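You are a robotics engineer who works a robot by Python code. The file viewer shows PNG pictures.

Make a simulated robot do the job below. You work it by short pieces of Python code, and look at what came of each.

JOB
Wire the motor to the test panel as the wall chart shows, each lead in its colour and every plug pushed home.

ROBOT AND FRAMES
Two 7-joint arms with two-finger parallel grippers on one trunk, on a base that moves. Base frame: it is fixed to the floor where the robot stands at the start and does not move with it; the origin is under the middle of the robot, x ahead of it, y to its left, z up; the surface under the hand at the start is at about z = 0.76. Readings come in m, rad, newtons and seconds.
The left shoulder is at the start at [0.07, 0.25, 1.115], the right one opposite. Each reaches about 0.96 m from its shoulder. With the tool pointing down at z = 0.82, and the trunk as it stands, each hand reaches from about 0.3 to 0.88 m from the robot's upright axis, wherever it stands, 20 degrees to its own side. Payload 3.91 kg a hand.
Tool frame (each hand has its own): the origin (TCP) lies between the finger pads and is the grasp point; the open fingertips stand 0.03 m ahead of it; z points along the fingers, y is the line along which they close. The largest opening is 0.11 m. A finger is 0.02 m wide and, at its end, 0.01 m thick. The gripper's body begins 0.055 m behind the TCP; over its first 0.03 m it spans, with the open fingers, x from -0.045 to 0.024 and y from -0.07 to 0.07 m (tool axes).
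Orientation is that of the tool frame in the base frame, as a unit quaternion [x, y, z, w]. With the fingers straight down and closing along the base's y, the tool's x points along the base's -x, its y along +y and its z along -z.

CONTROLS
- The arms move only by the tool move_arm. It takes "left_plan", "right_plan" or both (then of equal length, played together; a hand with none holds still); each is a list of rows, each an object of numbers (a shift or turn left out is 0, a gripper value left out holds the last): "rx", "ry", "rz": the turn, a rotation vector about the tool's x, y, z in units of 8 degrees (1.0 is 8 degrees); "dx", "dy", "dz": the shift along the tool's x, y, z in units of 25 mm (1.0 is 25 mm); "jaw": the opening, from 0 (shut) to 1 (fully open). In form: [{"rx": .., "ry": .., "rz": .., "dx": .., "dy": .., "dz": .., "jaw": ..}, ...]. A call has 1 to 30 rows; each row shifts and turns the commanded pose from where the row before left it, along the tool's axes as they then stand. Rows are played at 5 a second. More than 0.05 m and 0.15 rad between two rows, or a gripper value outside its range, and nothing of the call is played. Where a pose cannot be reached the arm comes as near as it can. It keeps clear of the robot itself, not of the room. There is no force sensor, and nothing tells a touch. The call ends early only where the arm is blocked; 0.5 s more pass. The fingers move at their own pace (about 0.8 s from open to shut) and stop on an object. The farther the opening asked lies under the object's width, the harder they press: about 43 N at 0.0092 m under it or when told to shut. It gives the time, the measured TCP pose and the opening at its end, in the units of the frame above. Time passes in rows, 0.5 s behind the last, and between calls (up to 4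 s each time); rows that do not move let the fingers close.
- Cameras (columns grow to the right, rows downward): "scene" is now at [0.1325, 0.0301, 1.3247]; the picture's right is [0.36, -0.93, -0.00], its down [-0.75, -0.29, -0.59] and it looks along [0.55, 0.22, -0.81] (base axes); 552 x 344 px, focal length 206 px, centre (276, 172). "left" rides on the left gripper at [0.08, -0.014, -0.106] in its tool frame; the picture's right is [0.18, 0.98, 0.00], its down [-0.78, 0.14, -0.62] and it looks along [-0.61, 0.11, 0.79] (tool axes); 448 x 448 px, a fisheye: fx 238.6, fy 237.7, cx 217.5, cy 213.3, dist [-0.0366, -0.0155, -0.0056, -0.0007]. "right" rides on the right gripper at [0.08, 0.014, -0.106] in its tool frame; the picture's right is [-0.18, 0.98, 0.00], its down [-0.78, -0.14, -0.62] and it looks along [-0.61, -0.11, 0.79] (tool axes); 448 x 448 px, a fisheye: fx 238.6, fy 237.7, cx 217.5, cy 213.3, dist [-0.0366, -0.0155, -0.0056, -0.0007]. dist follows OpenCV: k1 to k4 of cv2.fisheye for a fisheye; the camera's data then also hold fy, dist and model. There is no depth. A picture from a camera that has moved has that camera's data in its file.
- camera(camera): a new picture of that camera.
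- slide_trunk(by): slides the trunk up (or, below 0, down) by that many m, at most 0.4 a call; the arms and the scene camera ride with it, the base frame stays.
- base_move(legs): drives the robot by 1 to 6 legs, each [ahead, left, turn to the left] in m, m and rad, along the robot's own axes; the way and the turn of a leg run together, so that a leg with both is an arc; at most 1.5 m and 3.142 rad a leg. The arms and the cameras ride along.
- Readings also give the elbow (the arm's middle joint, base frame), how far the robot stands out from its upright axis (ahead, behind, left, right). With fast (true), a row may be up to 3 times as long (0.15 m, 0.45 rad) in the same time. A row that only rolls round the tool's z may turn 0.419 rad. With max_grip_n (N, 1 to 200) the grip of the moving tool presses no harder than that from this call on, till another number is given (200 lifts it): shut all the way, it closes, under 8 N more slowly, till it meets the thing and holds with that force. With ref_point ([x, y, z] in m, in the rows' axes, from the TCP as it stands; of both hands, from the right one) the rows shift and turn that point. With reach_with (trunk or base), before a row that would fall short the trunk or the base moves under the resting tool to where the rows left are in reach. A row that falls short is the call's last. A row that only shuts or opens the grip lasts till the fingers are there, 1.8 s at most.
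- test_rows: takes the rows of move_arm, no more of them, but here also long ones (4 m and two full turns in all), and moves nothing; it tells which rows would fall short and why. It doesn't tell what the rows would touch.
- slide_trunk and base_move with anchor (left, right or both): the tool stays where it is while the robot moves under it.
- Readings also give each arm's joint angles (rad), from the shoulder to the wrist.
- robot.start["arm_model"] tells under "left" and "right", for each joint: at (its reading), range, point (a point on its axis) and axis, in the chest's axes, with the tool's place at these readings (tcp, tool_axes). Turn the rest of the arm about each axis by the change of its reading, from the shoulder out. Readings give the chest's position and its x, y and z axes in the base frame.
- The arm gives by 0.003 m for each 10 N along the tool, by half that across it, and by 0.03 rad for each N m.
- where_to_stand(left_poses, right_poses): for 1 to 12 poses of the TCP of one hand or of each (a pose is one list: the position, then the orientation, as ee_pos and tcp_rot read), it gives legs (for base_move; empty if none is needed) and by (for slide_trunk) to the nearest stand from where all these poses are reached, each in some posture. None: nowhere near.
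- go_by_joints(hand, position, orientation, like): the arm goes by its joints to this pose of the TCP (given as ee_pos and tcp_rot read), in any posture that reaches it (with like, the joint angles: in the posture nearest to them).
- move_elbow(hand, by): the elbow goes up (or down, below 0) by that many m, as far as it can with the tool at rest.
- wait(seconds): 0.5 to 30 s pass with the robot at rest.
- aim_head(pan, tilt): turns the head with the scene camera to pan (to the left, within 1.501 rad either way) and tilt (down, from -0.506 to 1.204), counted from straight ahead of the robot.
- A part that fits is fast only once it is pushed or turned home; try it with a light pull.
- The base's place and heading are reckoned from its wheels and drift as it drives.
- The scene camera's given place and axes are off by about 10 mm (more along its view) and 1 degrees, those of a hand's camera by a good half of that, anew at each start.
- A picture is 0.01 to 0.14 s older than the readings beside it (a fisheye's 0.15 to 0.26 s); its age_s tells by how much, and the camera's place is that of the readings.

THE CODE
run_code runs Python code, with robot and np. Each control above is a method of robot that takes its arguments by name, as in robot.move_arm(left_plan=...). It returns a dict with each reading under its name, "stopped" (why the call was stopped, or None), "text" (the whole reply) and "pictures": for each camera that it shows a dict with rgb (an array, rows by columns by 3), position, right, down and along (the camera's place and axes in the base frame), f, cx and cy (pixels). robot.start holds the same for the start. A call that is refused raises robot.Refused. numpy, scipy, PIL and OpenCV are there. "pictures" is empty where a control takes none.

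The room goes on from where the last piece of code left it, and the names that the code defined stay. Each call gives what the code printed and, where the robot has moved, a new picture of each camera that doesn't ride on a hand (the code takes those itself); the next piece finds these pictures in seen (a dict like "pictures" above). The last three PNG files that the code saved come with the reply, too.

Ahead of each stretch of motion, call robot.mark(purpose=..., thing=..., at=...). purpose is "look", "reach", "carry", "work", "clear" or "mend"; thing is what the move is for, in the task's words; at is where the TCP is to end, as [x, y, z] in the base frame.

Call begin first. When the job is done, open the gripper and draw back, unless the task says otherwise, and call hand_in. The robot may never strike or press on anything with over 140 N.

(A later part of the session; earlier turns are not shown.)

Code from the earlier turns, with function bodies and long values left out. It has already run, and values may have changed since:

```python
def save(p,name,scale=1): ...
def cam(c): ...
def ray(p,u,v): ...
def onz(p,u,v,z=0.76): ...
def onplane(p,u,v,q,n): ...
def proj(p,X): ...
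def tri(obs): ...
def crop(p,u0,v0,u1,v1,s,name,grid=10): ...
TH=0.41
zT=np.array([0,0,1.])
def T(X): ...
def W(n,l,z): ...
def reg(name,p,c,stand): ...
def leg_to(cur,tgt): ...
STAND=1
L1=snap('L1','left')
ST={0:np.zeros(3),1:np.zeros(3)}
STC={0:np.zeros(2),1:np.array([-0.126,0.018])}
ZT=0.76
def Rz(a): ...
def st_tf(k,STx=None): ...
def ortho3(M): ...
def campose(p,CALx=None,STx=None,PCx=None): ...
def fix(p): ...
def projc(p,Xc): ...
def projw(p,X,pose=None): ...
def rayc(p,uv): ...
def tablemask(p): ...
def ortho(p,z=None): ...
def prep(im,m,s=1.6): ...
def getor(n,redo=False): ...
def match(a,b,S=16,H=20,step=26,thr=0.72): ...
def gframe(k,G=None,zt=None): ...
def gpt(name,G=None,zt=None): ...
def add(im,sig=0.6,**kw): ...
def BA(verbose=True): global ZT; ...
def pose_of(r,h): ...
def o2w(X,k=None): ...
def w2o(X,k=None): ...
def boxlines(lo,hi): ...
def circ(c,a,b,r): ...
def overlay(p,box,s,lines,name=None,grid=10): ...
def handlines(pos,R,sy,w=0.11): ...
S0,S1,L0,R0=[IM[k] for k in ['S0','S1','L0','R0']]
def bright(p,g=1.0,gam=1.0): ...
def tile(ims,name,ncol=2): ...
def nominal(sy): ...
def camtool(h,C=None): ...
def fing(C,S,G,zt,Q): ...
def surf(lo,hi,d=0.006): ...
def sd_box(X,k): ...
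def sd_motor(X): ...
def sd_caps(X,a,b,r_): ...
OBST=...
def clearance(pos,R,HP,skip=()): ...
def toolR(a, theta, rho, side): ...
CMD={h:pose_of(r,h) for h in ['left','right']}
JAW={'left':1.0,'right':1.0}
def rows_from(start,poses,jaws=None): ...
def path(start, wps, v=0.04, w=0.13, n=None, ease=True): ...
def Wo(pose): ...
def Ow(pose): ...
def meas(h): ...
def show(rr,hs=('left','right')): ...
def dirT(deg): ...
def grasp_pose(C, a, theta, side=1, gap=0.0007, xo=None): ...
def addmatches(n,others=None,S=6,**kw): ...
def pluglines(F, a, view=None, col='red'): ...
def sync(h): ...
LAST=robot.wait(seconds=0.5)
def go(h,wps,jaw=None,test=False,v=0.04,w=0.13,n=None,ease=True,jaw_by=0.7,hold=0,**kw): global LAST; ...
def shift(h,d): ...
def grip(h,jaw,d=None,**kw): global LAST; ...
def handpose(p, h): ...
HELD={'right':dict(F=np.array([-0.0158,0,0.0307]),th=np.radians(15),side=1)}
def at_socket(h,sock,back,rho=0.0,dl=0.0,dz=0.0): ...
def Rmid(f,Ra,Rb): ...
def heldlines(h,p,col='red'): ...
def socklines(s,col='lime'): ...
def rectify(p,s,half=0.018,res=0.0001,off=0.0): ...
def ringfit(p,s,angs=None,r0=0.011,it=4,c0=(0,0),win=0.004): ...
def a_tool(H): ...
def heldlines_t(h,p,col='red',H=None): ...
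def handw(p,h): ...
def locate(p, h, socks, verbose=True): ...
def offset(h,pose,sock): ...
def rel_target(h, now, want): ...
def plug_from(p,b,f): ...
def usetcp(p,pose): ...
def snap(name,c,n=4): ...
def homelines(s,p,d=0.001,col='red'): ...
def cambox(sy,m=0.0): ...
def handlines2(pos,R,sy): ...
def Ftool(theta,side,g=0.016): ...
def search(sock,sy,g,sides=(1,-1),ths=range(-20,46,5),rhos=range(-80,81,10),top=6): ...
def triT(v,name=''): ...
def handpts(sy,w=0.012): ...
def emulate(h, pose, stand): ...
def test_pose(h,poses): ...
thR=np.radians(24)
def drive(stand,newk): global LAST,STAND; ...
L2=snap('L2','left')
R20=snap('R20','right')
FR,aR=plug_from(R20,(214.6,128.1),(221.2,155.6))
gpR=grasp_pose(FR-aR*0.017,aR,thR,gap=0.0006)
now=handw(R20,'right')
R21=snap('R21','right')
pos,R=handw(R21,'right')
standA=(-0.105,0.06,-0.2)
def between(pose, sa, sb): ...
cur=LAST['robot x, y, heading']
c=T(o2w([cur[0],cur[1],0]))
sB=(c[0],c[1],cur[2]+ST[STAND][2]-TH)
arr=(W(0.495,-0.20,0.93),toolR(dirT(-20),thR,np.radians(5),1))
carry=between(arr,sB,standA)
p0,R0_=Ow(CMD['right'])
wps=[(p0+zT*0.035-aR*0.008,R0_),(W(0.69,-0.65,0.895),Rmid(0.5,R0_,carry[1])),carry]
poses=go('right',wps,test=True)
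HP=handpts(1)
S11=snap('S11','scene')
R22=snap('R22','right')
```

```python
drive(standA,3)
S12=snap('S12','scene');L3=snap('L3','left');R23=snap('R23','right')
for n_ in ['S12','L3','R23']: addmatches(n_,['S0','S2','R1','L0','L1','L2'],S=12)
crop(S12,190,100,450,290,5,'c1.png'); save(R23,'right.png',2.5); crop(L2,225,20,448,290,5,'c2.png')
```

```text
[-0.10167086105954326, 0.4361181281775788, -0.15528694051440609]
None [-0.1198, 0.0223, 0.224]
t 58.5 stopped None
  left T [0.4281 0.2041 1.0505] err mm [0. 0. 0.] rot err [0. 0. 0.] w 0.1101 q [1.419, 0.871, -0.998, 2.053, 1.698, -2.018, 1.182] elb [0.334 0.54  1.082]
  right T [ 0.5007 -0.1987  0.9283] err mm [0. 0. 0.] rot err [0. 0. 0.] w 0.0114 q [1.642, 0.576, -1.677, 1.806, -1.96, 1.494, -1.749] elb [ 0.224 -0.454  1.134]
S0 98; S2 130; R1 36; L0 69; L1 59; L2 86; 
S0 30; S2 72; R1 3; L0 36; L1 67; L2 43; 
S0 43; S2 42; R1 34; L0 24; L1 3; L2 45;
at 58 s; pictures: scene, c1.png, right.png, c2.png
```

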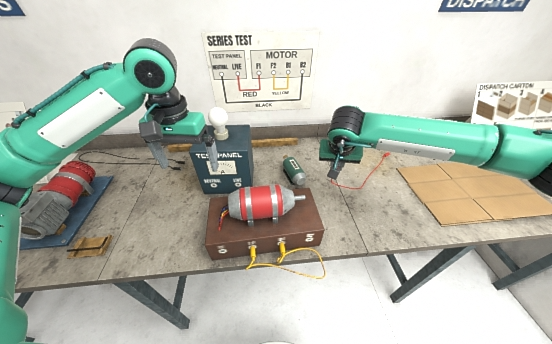

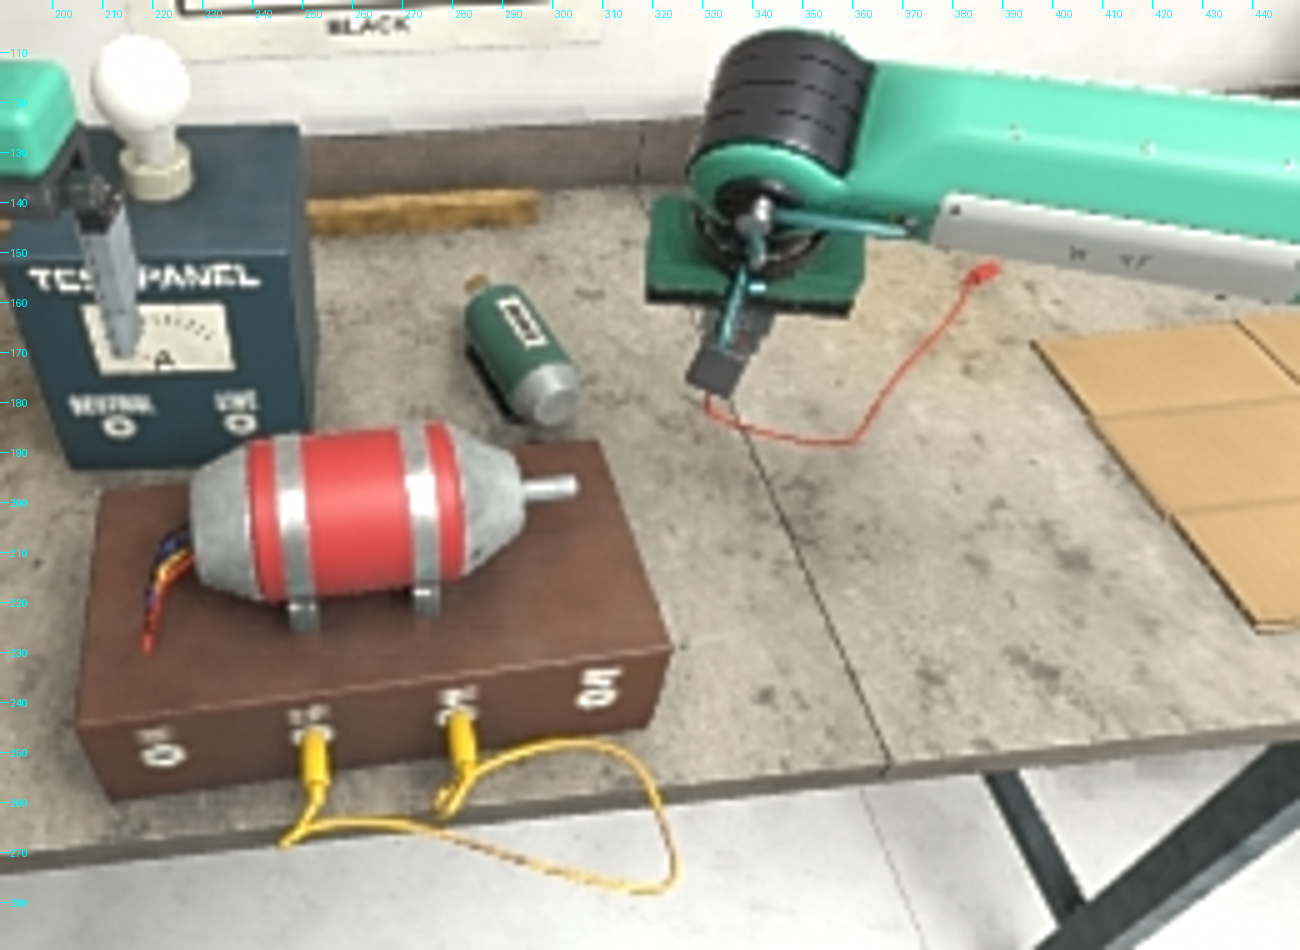

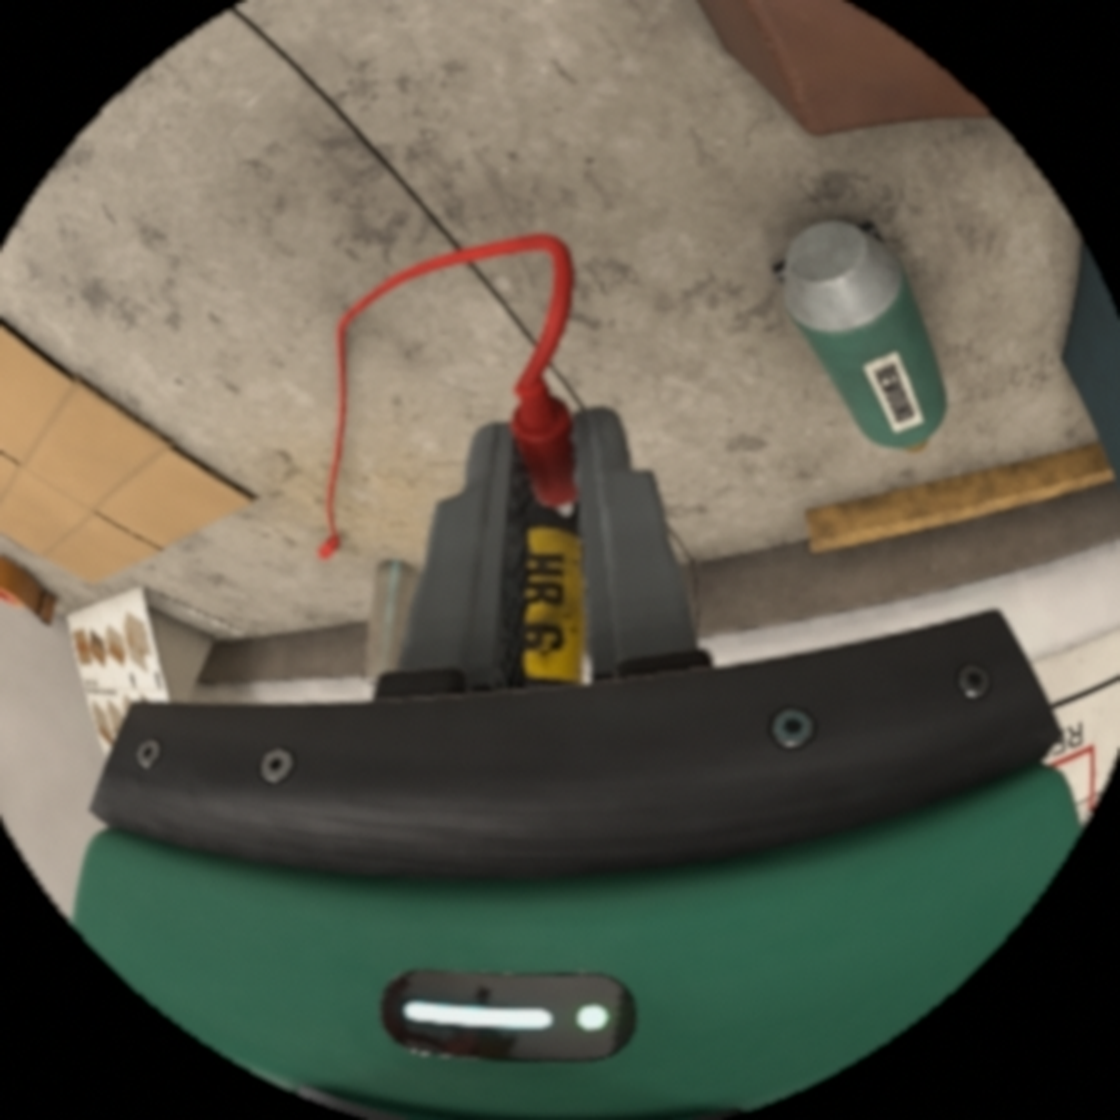

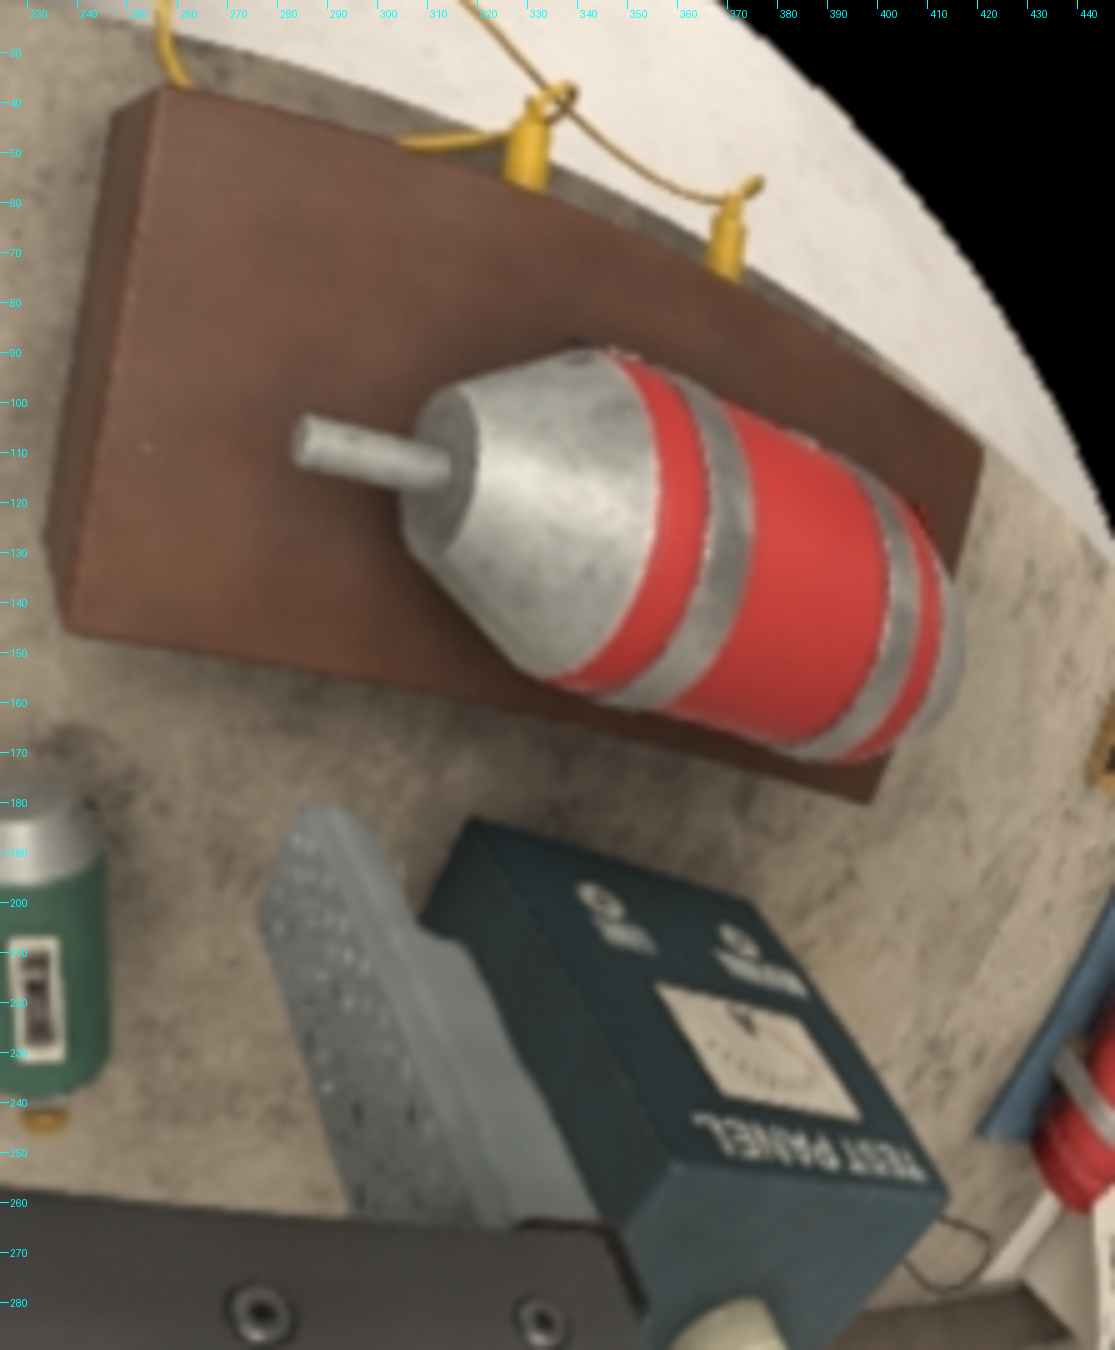

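```python
add('L2',0.7,box_TFR=(256,36.5),box_TBR=(237.5,146),box_TFL=(421.5,109.5),box_TBL=(398.5,180.5),pan_BFR=(318.5,182.5),pan_BFL=(374,199.5),pan_TFR=(358.5,252),pan_TFL=(414.5,258.5))
add('L2',0.4,LIVE=(344.8,199.5),NEUT=(372.3,207.3))
BA()
for p in [L1,L3]:
    for s in ['LIVE','NEUT']:
        f=ringfit(p,s); print(p['name'],s,f); add(p['name'],0.15,**{s:f[0]})
for s in ['F1','B2','LIVE','NEUT']:
    f=ringfit(S12,s); print(s,f)
BA()
o,n,l,g=gframe('box'); c=o+n*0.082+zT*(g[5]+0.045)
ML=[(circ(c+l*a,n,zT,rr),'cyan') for a,rr in [(-.125,.006),(-.089,.02),(-.054,.044),(.058,.044),(.095,.031)]]
ML+=[(np.array([W(.387+d,.137,.888),W(.379+d,.152,.882),W(.36+d,.166,.848)]),'lime') for d in (0,.018,.036)]
tile([overlay(L2,(270,70,430,190),4,ML),overlay(L3,(15,60,190,190),4,ML),overlay(S12,(200,170,320,240),5,ML),overlay(L0,(75,0,300,80),3,ML)],'c1.png')
```

```text
scene [-0.0072 -0.0015 -0.0094 -0.0005  0.0234  0.0146] sd [0.0005 0.0004 0.0004 0.0007 0.0008 0.0007]
left [ 0.0116  0.0039  0.0075  0.0078  0.0058 -0.0042] sd [0.0002 0.0002 0.0004 0.0008 0.0007 0.0008]
right [-0.0012 -0.0009  0.0195 -0.0032 -0.0013 -0.0078] sd [0.0002 0.0002 0.0003 0.0007 0.0008 0.0006]
ST {0: array([0., 0., 0.]), 1: array([-0.0008,  0.0016, -0.0028]), 2: array([ 0.0019, -0.0051, -0.0047]), 3: array([-0.0014,  0.0043, -0.0132])} ZT 0.7591435762305057 0.000330124634104553
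box [0.3222 0.041  0.0154 0.3164 0.1567 0.0873 0.0806 0.0494 0.0003] sd [0.0005 0.0005 0.0012 0.0006 0.0006 0.0005 0.0002 0.0004 0.0004]
pan [ 0.5665  0.1628 -0.0779  0.1758  0.1567  0.1982  0.0859  0.0483  0.0008] sd [0.0006 0.0005 0.0036 0.0008 0.0015 0.0008 0.0006 0.0006 0.0004]
obs rms 0.7728186533447614 match med 0.13425611168749468
[('S1', 'pan.TFR', array([-1.1,  1.5])), ('S1', 'pan.TFL', array([-0.3,  1.5])), ('R5', 'box.BFL', array([-0.5, -1.5]))]
L1 LIVE (array([160.419 , 195.7085]), array([-0.0008, -0.001 ]), np.float64(0.011149469058607173), np.float64(0.00027473598477199585), 45)
L1 NEUT (array([209.0018, 197.9864]), array([-0.0004, -0.0002]), np.float64(0.011096429701073926), np.float64(0.00021755568877154842), 45)
L3 LIVE (array([159.8431, 188.6478]), array([-0.0009, -0.0006]), np.float64(0.010974958845728744), np.float64(0.0002272542670742575), 40)
L3 NEUT (array([209.4017, 190.913 ]), array([-0.0005,  0.0001]), np.float64(0.010888305056003184), np.float64(0.00016884705118975888), 43)
F1 (array([222.2426, 250.6221]), array([-0.0009, -0.0019]), np.float64(0.011305679282786717), np.float64(0.00026233384700726555), 45)
B2 (array([308.8826, 238.996 ]), array([ 0.0002, -0.0023]), np.float64(0.010954846247582788), np.float64(0.0003148926653071258), 39)
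LIVE (array([237.6693, 184.2508]), array([ 0.0003, -0.0006]), np.float64(0.010787891004319771), np.float64(0.0002522153420937446), 42)
NEUT (array([213.3646, 184.8464]), array([-0.0001,  0.0006]), np.float64(0.010781229726701959), np.float64(0.0001813007735541544), 43)
scene [-0.0071 -0.0015 -0.0094 -0.0005  0.0233  0.0146] sd [0.0005 0.0004 0.0004 0.0007 0.0008 0.0007]
left [ 0.0116  0.0039  0.0075  0.0078  0.0058 -0.0042] sd [0.0002 0.0002 0.0004 0.0008 0.0007 0.0008]
right [-0.0012 -0.0009  0.0195 -0.0032 -0.0012 -0.0078] sd [0.0002 0.0002 0.0003 0.0007 0.0008 0.0006]
ST {0: array([0., 0., 0.]), 1: array([-0.0008,  0.0016, -0.0028]), 2: array([ 0.0019, -0.0051, -0.0047]), 3: array([-0.0014,  0.0044, -0.0132])} ZT 0.7591461524747393 0.000330099872174726
box [0.3222 0.041  0.0154 0.3163 0.1567 0.0873 0.0806 0.0494 0.0003] sd [0.0005 0.0005 0.0012 0.0006 0.0006 0.0005 0.0002 0.0004 0.0004]
pan [ 0.5662  0.1627 -0.0805  0.1757  0.1566  0.1986  0.086   0.0485  0.0005] sd [0.0006 0.0005 0.0027 0.0008 0.0015 0.0008 0.0003 0.0005 0.0004]
obs rms 0.7769125902050082 match med 0.13475188027375967
[('S1', 'pan.TFR', array([-1.1,  1.5])), ('S1', 'pan.TFL', array([-0.3,  1.4])), ('R5', 'box.BFL', array([-0.5, -1.5]))]
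at 58 s; pictures: c1.png
```

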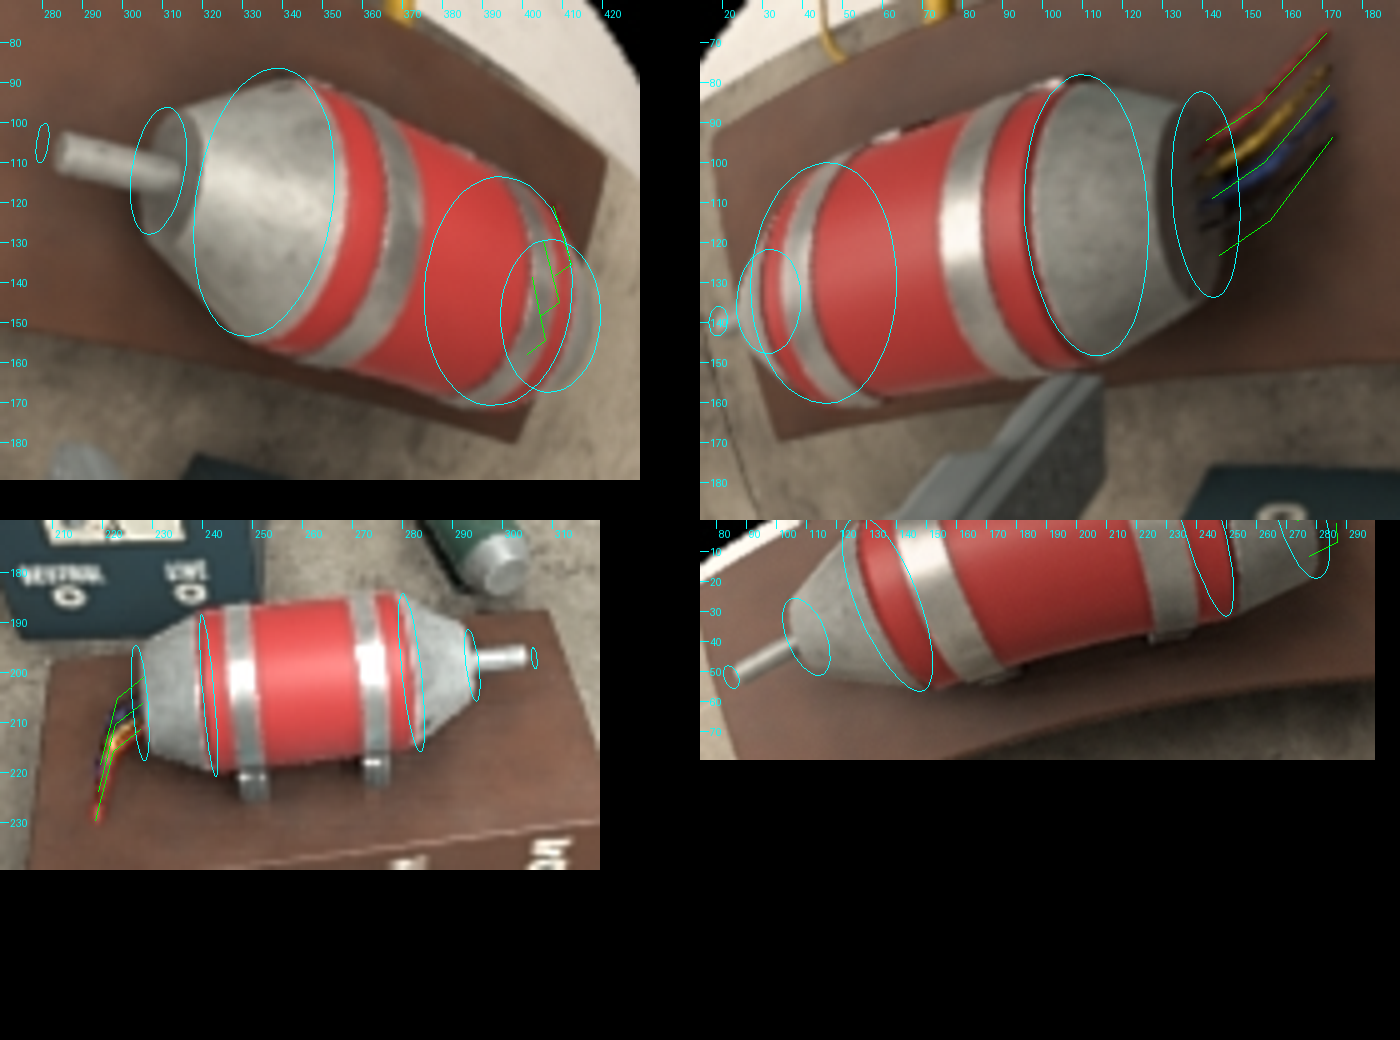

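```python
_,nP,lP,_=gframe('pan'); _,nB,lB,_=gframe('box')
def sd_motor(X):
    o,n,l,g=gframe('box'); c=o+n*0.082+zT*(g[5]+0.045)
    a=(X-c)@l; rad=np.hypot((X-c)@n,(X-c)[...,2])
    rr=np.interp(a,[-.125,-.09,-.089,-.054,.058,.091],[.006,.006,.02,.044,.044,.031])
    q=np.stack([rad-rr,np.maximum(a-.091,-.125-a)],-1)
    return np.linalg.norm(np.maximum(q,0),axis=-1)+np.minimum(q.max(-1),0)
OBST['motor']=sd_motor
HELD['right']['F']=np.array([-0.0121,-0.0001,0.0342])
tile([overlay(bright(p,1.4),(185,135,255,220),9,heldlines_t('right',p,'cyan'),None,5) for p in (R22,R23)],'c1.png')
HP=handpts(1)
def allclear(pose,HP,skip=()):
    out=[]
    for k,Pp in HP.items():
        X=Pp@pose[1].T+pose[0]
        for o,f in OBST.items():
            if (k,o) not in skip: out.append((round(float(f(X).min())*1e3,1),k,o))
    return sorted(out)[:4]
for rho in (14,17,20,23):
    for back in (0.018,-0.001):
        print(rho,back,allclear(at_socket('right','LIVE',back,np.radians(rho)),HP))
rhoL=np.radians(19); upL=zT*np.cos(rhoL)+lP*np.sin(rhoL)
preL=at_socket('right','LIVE',0.018,rhoL)
hi=(preL[0]+upL*0.045-nP*0.006,preL[1])
wR=[(W(0.50,-0.02,0.94),toolR(dirT(-10),thR,np.radians(10),1)),(preL[0]+zT*0.095+lP*0.005-nP*0.012,preL[1]),hi]
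posesR=path(CMD['right'],[Wo(x) for x in wR],0.035)
print(len(posesR),[ (round(c[0],3),c[1],c[2]) for c in [clearance(*Ow(x),HP) for x in posesR]])
thB=np.radians(25)
readyL=(W(0.50,0.42,0.92),toolR(dirT(-90),thB,0,1))
wL=[(W(0.44,0.37,1.02),Rmid(0.5,Ow(CMD['left'])[1],readyL[1])),readyL]
posesL=path(CMD['left'],[Wo(x) for x in wL]); print(len(posesL))
def both(posesL,posesR,jawL=None,jawR=None,delayL=0,delayR=0,hold=2,test=False):
    global LAST
    pl=[CMD['left']]*delayL+posesL; pr=[CMD['right']]*delayR+posesR; N=max(len(pl),len(pr))+hold
    pl+=[pl[-1]]*(N-len(pl)); pr+=[pr[-1]]*(N-len(pr))
    def jw(h,j,n): return None if j is None else [JAW[h]+(j-JAW[h])*min(1,(i+1)/(0.7*n)) for i in range(N)]
    rl=rows_from(CMD['left'],pl,jw('left',jawL,delayL+len(posesL))); rr_=rows_from(CMD['right'],pr,jw('right',jawR,delayR+len(posesR)))
    if test: print(N,robot.test_rows(left_plan=rl[:30],right_plan=rr_[:30])['text']); return
    for i in range(0,N,30):
        LAST=robot.move_arm(left_plan=rl[i:i+30],right_plan=rr_[i:i+30])
        if LAST['stopped']:
            print(LAST['text']); sync('left'); sync('right'); return
    CMD['left'],CMD['right']=pl[-1],pr[-1]
    if jawL is not None: JAW['left']=jawL
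    if jawR is not None: JAW['right']=jawR
    show(LAST)
both(posesL,posesR,jawL=0.3,delayR=2,test=True)
```

```text
14 0.018 [(3.8, 'cam', 'wires'), (13.0, 'body', 'box'), (17.4, 'body', 'motor'), (18.0, 'cam', 'motor')]
14 -0.001 [(2.2, 'fing', 'pan'), (2.4, 'cam', 'wires'), (8.5, 'bump', 'pan'), (16.1, 'cam', 'motor')]
17 0.018 [(6.9, 'cam', 'wires'), (9.7, 'body', 'box'), (18.6, 'body', 'motor'), (21.2, 'fing', 'pan')]
17 -0.001 [(2.2, 'fing', 'pan'), (5.5, 'cam', 'wires'), (8.5, 'bump', 'pan'), (21.0, 'cam', 'motor')]
20 0.018 [(7.5, 'body', 'box'), (10.0, 'cam', 'wires'), (20.6, 'fing', 'box'), (21.0, 'body', 'motor')]
20 -0.001 [(2.2, 'fing', 'pan'), (8.5, 'bump', 'pan'), (8.8, 'cam', 'wires'), (24.3, 'body', 'box')]
23 0.018 [(5.8, 'body', 'box'), (13.2, 'cam', 'wires'), (19.9, 'fing', 'box'), (21.2, 'fing', 'pan')]
23 -0.001 [(2.2, 'fing', 'pan'), (8.5, 'bump', 'pan'), (12.0, 'cam', 'wires'), (23.1, 'body', 'box')]
14 [(0.079, 'fing', 'box'), (0.066, 'fing', 'box'), (0.06, 'fing', 'box'), (0.062, 'fing', 'box'), (0.057, 'cam', 'motor'), (0.053, 'fing', 'motor'), (0.051, 'fing', 'motor'), (0.043, 'fing', 'pan'), (0.034, 'fing', 'pan'), (0.035, 'fing', 'pan'), (0.034, 'fing', 'pan'), (0.031, 'fing', 'pan'), (0.029, 'fing', 'pan'), (0.027, 'fing', 'pan')]
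13
18 every row is in reach
at 58 s; pictures: scene, c1.png
```

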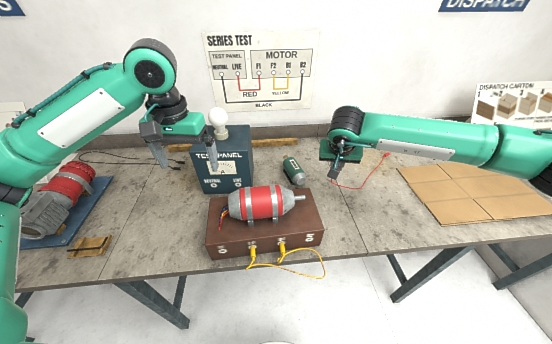

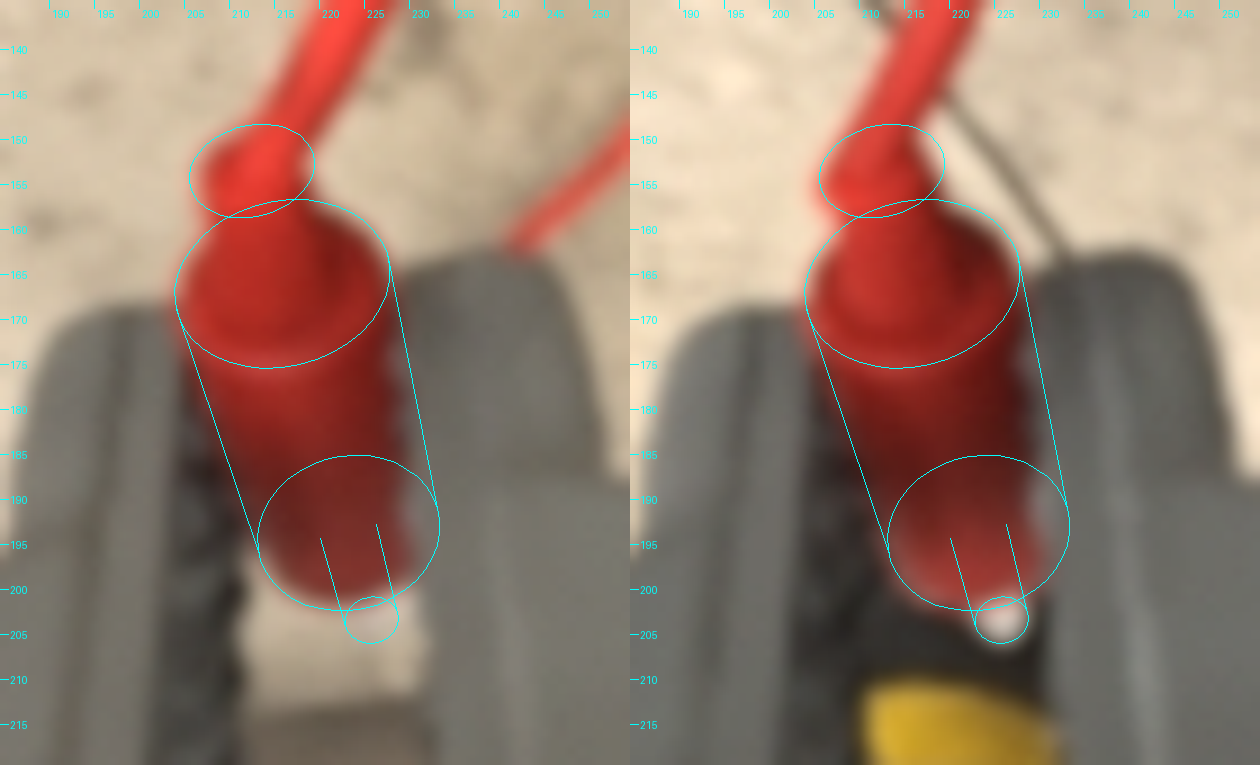

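```python
both(posesL,posesR,jawL=0.3,delayR=2)
S13=snap('S13','scene');L4=snap('L4','left');R24=snap('R24','right')
save(R24,'right.png',2.5); save(L4,'left.png',2.5)
overlay(bright(R24,1.6,0.8),(150,120,370,260),6,heldlines_t('right',R24,'cyan')+socklines('LIVE')+socklines('NEUT'),'c1.png');
```

```text
t 63.0 stopped None
  left T [0.497  0.4208 0.9212] err mm [-3.1 -0.5  1.2] rot err [-0.0001  0.0024  0.0023] w 0.0337 q [1.176, 1.436, -1.168, 1.784, 1.899, -1.372, -1.063] elb [0.156 0.671 1.092]
  right T [0.5162 0.1488 0.8752] err mm [-0.2  1.3  0.1] rot err [ 0.0013 -0.0003  0.0041] w 0.0114 q [1.585, -0.295, -1.778, 1.196, -1.963, 1.602, -1.815] elb [ 0.314 -0.133  1.112]
at 63 s; pictures: scene, right.png, left.png, c1.png
```

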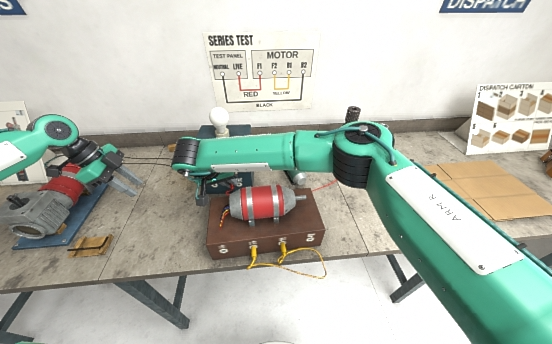

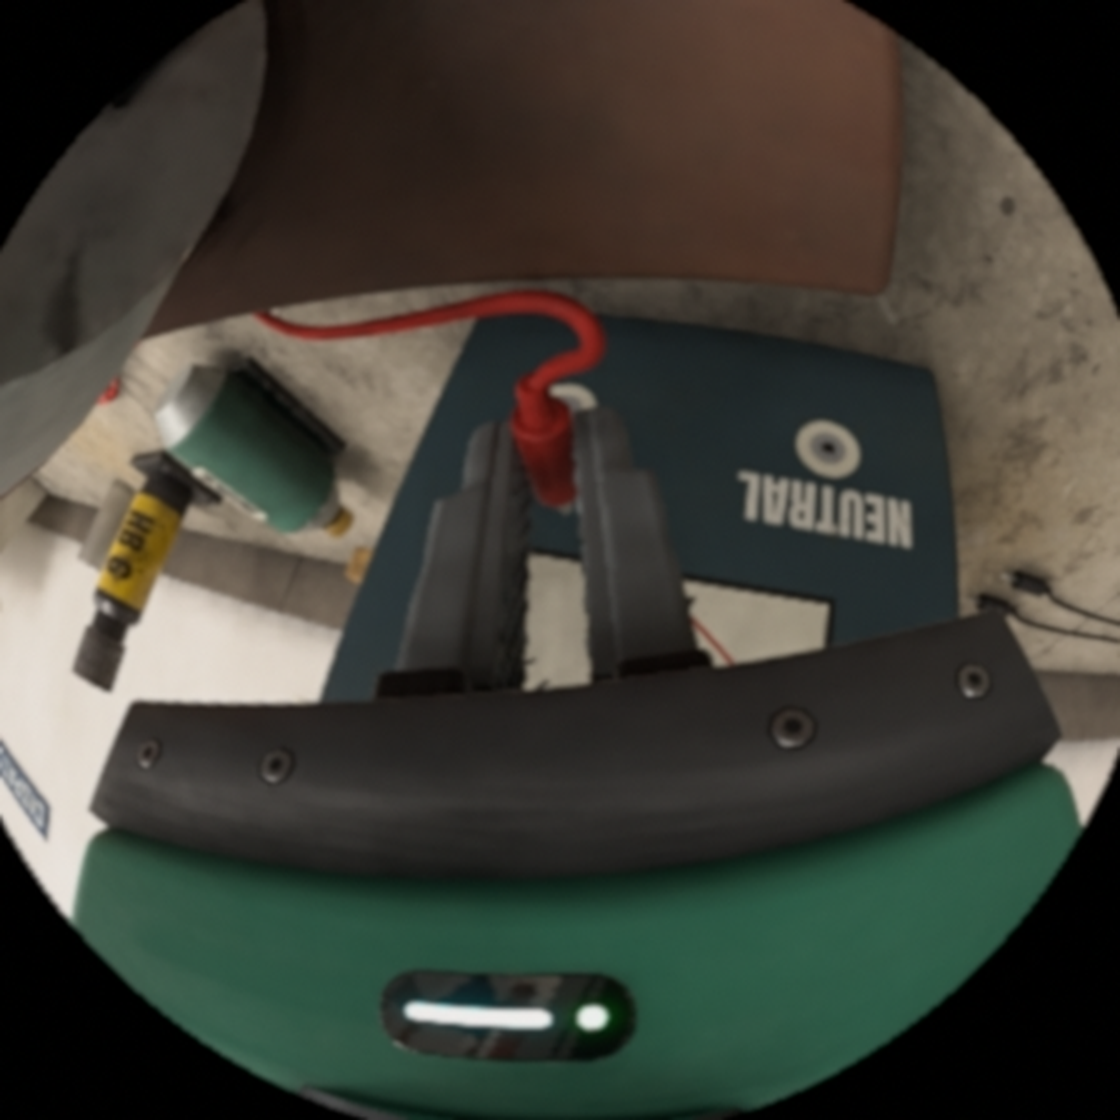

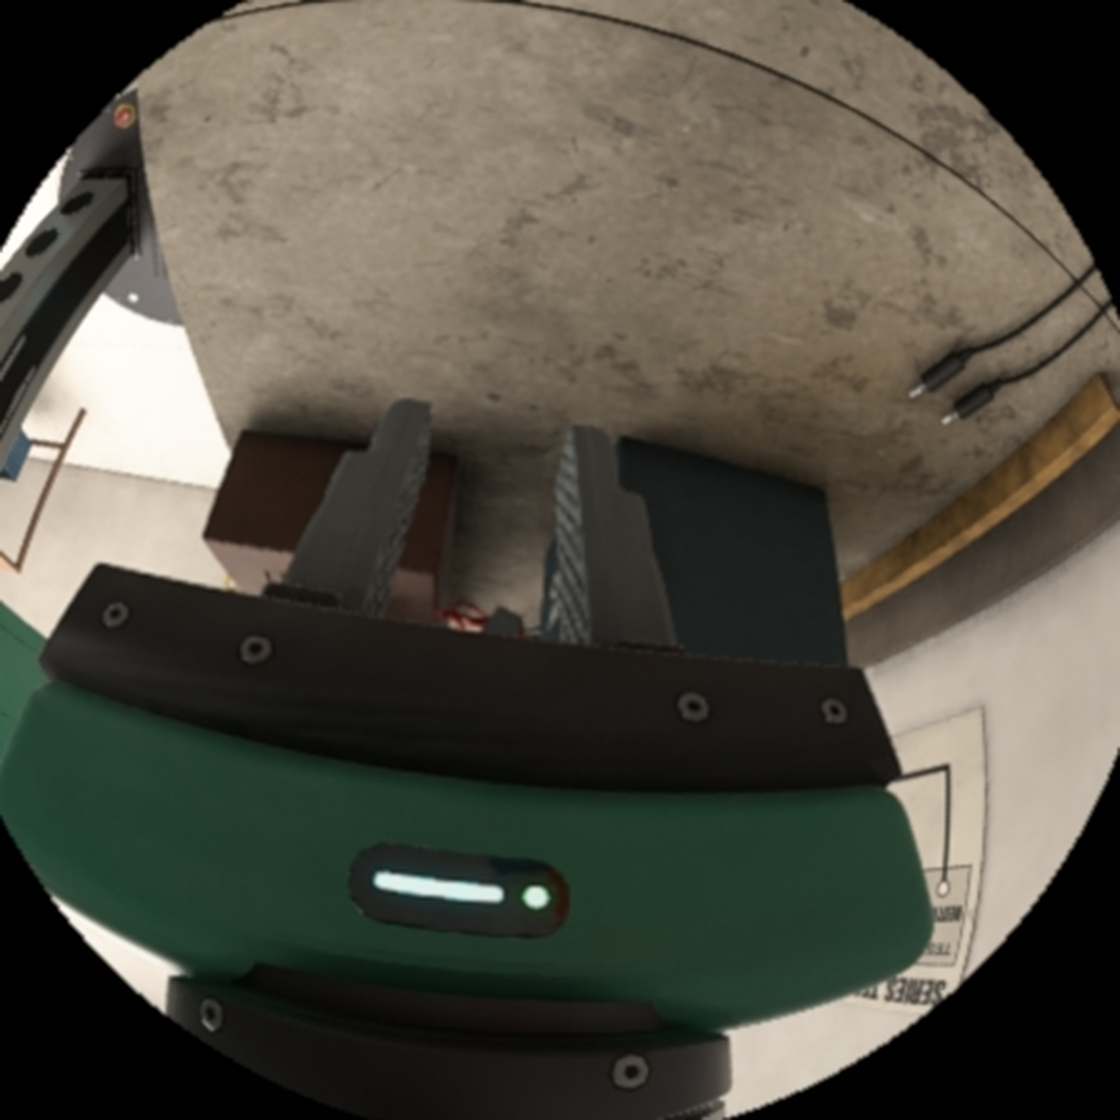

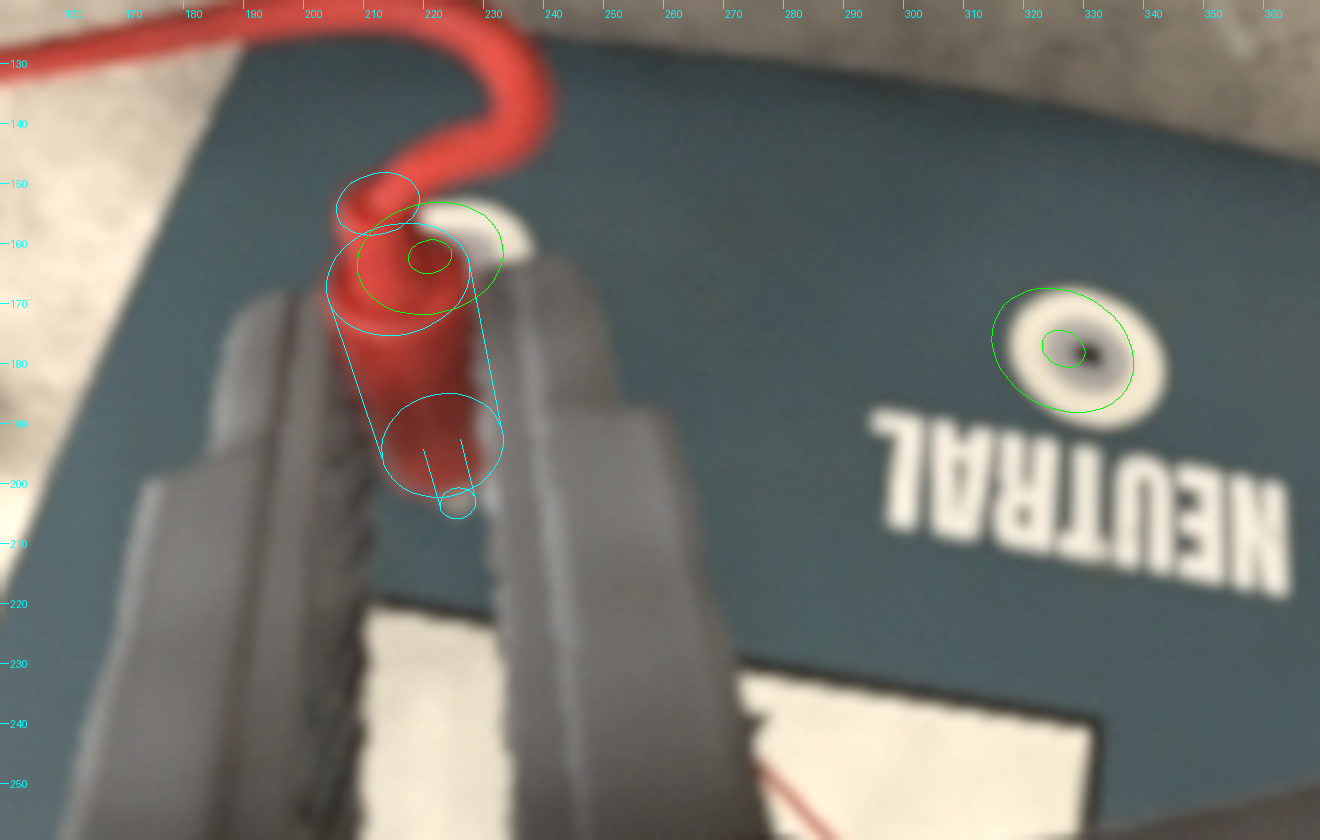

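```python
ST[4]=ST[3].copy(); STC[4]=STC[3].copy(); STAND=4
for p in (S13,L4,R24): p['stand']=4
print(LAST['robot x, y, heading'],LAST['chest position'],LAST['chest axes'])
addmatches('S13',['S0','S2','S12','L1'],S=8); addmatches('L4',['S2','L1','L3','L0'],S=8,step=18); addmatches('R24',['S2','L1','L4'],S=8,H=16,step=14)
f=ringfit(R24,'NEUT',c0=(0.0035,0)); print(f); add('R24',0.15,NEUT=f[0])
BA()
o,n,l,g=gframe('box')
EL=[(np.linspace(gpt(a),gpt(b),30),'yellow') for a,b in [('box.TBL','box.TBR'),('box.TBL','box.TFL'),('pan.BFL','pan.BFR'),('pan.BFL','pan.TFL'),('pan.BFR','pan.TFR')]]
overlay(bright(R24,1.6,0.8),(120,70,400,280),5,EL+heldlines_t('right',R24,'cyan')+socklines('LIVE')+socklines('NEUT'),'c1.png');
```

```text
[-0.1198, 0.0221, 0.224] [-0.1145, 0.0238, 1.1102] [[0.9756, 0.2194, -0.0035], [-0.2194, 0.9756, -0.0028], [0.0028, 0.0035, 1.0]]
S0 83; S2 102; S12 88; L1 47; 
S2 95; L1 63; L3 70; L0 47; 
S2 30; L1 17; L4 29; 
(array([330.9175, 178.859 ]), array([0.0035, 0.0005]), np.float64(0.010786120317933424), np.float64(7.12944515698137e-05), 45)
scene [-0.0073 -0.0014 -0.0097 -0.0001  0.0232  0.0151] sd [0.0004 0.0004 0.0004 0.0006 0.0007 0.0006]
left [ 0.0117  0.0037  0.0075  0.0066  0.0062 -0.0035] sd [0.0002 0.0002 0.0003 0.0007 0.0007 0.0007]
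right [-0.0012 -0.001   0.0195 -0.0037 -0.0014 -0.0072] sd [0.0002 0.0002 0.0002 0.0007 0.0007 0.0005]
ST {0: array([0., 0., 0.]), 1: array([-0.0009,  0.0016, -0.0026]), 2: array([ 0.0019, -0.0051, -0.0048]), 3: array([-0.0014,  0.0042, -0.0129]), 4: array([-0.0003,  0.0021, -0.014 ])} ZT 0.7590199338330096 0.0002857207710280265
box [0.3223 0.0413 0.015  0.3165 0.1569 0.0874 0.0807 0.0494 0.0002] sd [0.0005 0.0004 0.0012 0.0006 0.0006 0.0005 0.0002 0.0004 0.0004]
pan [ 0.5661  0.163  -0.0815  0.1758  0.1569  0.1991  0.086   0.0494  0.0006] sd [0.0005 0.0005 0.0027 0.0008 0.0015 0.0007 0.0003 0.0003 0.0004]
obs rms 0.8048167978689672 match med 0.13404280930486281
[('S1', 'pan.TFR', array([-1.2,  1.6])), ('S1', 'pan.TFL', array([-0.3,  1.4])), ('R5', 'box.BFL', array([-0.6, -1.5])), ('L2', 'pan.TFR', array([1.7, 0.7]))]
at 63 s; pictures: c1.png
```

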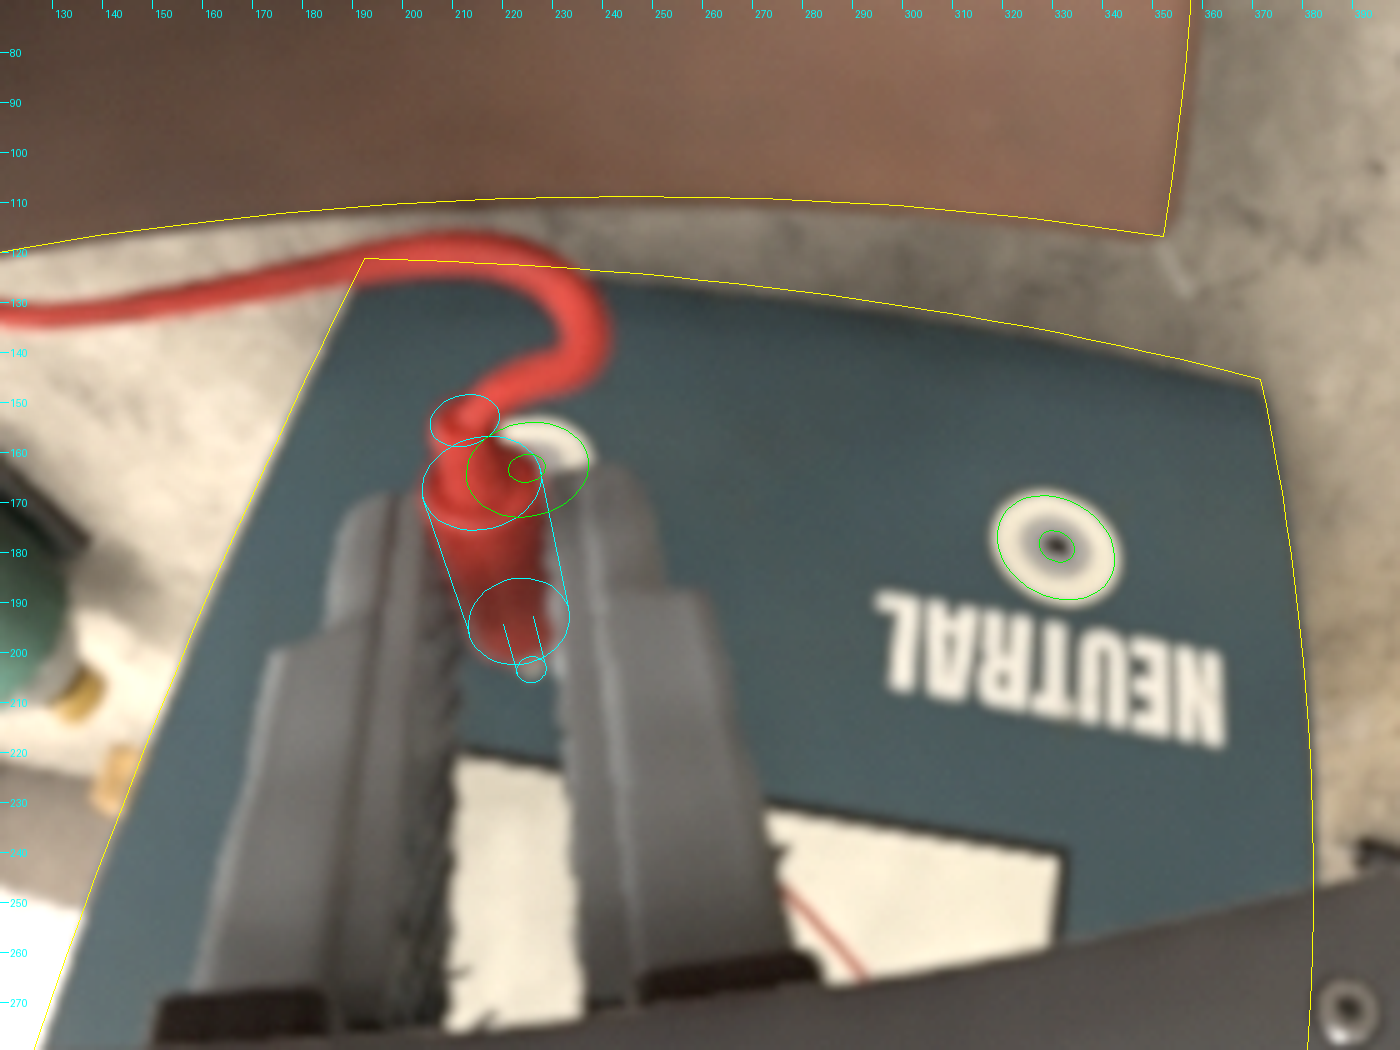

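```python
_,nP,lP,_=gframe('pan'); _,nB,lB,_=gframe('box')
now=handw(R24,'right'); offset('right',now,'LIVE')
preL=at_socket('right','LIVE',0.0175,rhoL); print(allclear(preL,HP))
mid=(preL[0]+upL*0.015-nP*0.001,preL[1]); print(allclear(mid,HP))
go('right',[rel_target('right',now,mid),rel_target('right',now,preL)],v=0.011,hold=2)
R25=snap('R25','right'); L5=snap('L5','left')
overlay(bright(R25,1.6,0.8),(120,70,400,280),5,EL+heldlines_t('right',R25,'cyan')+socklines('LIVE')+socklines('NEUT'),'c1.png');
crop(bright(L5,1.6,0.8),150,190,250,270,12,'c2.png');
```

```text
tip rel. socket mm (in,left,up) [-10.96  12.72  42.27] F gap 23.46 axis deg (left,up) [0.17 0.13]
[(8.8, 'body', 'box'), (9.8, 'cam', 'wires'), (20.7, 'body', 'motor'), (20.7, 'fing', 'pan')]
[(21.0, 'cam', 'wires'), (21.7, 'fing', 'pan'), (22.3, 'body', 'box'), (25.8, 'body', 'motor')]
t 65.1 stopped None
  right T [0.521  0.1329 0.8336] err mm [-0.6  1.3  0.7] rot err [0.0049 0.0022 0.0024] w 0.0114 q [1.531, -0.281, -1.833, 1.182, -1.997, 1.548, -1.805] elb [ 0.314 -0.137  1.089]
at 65 s; pictures: scene, c1.png, c2.png
```

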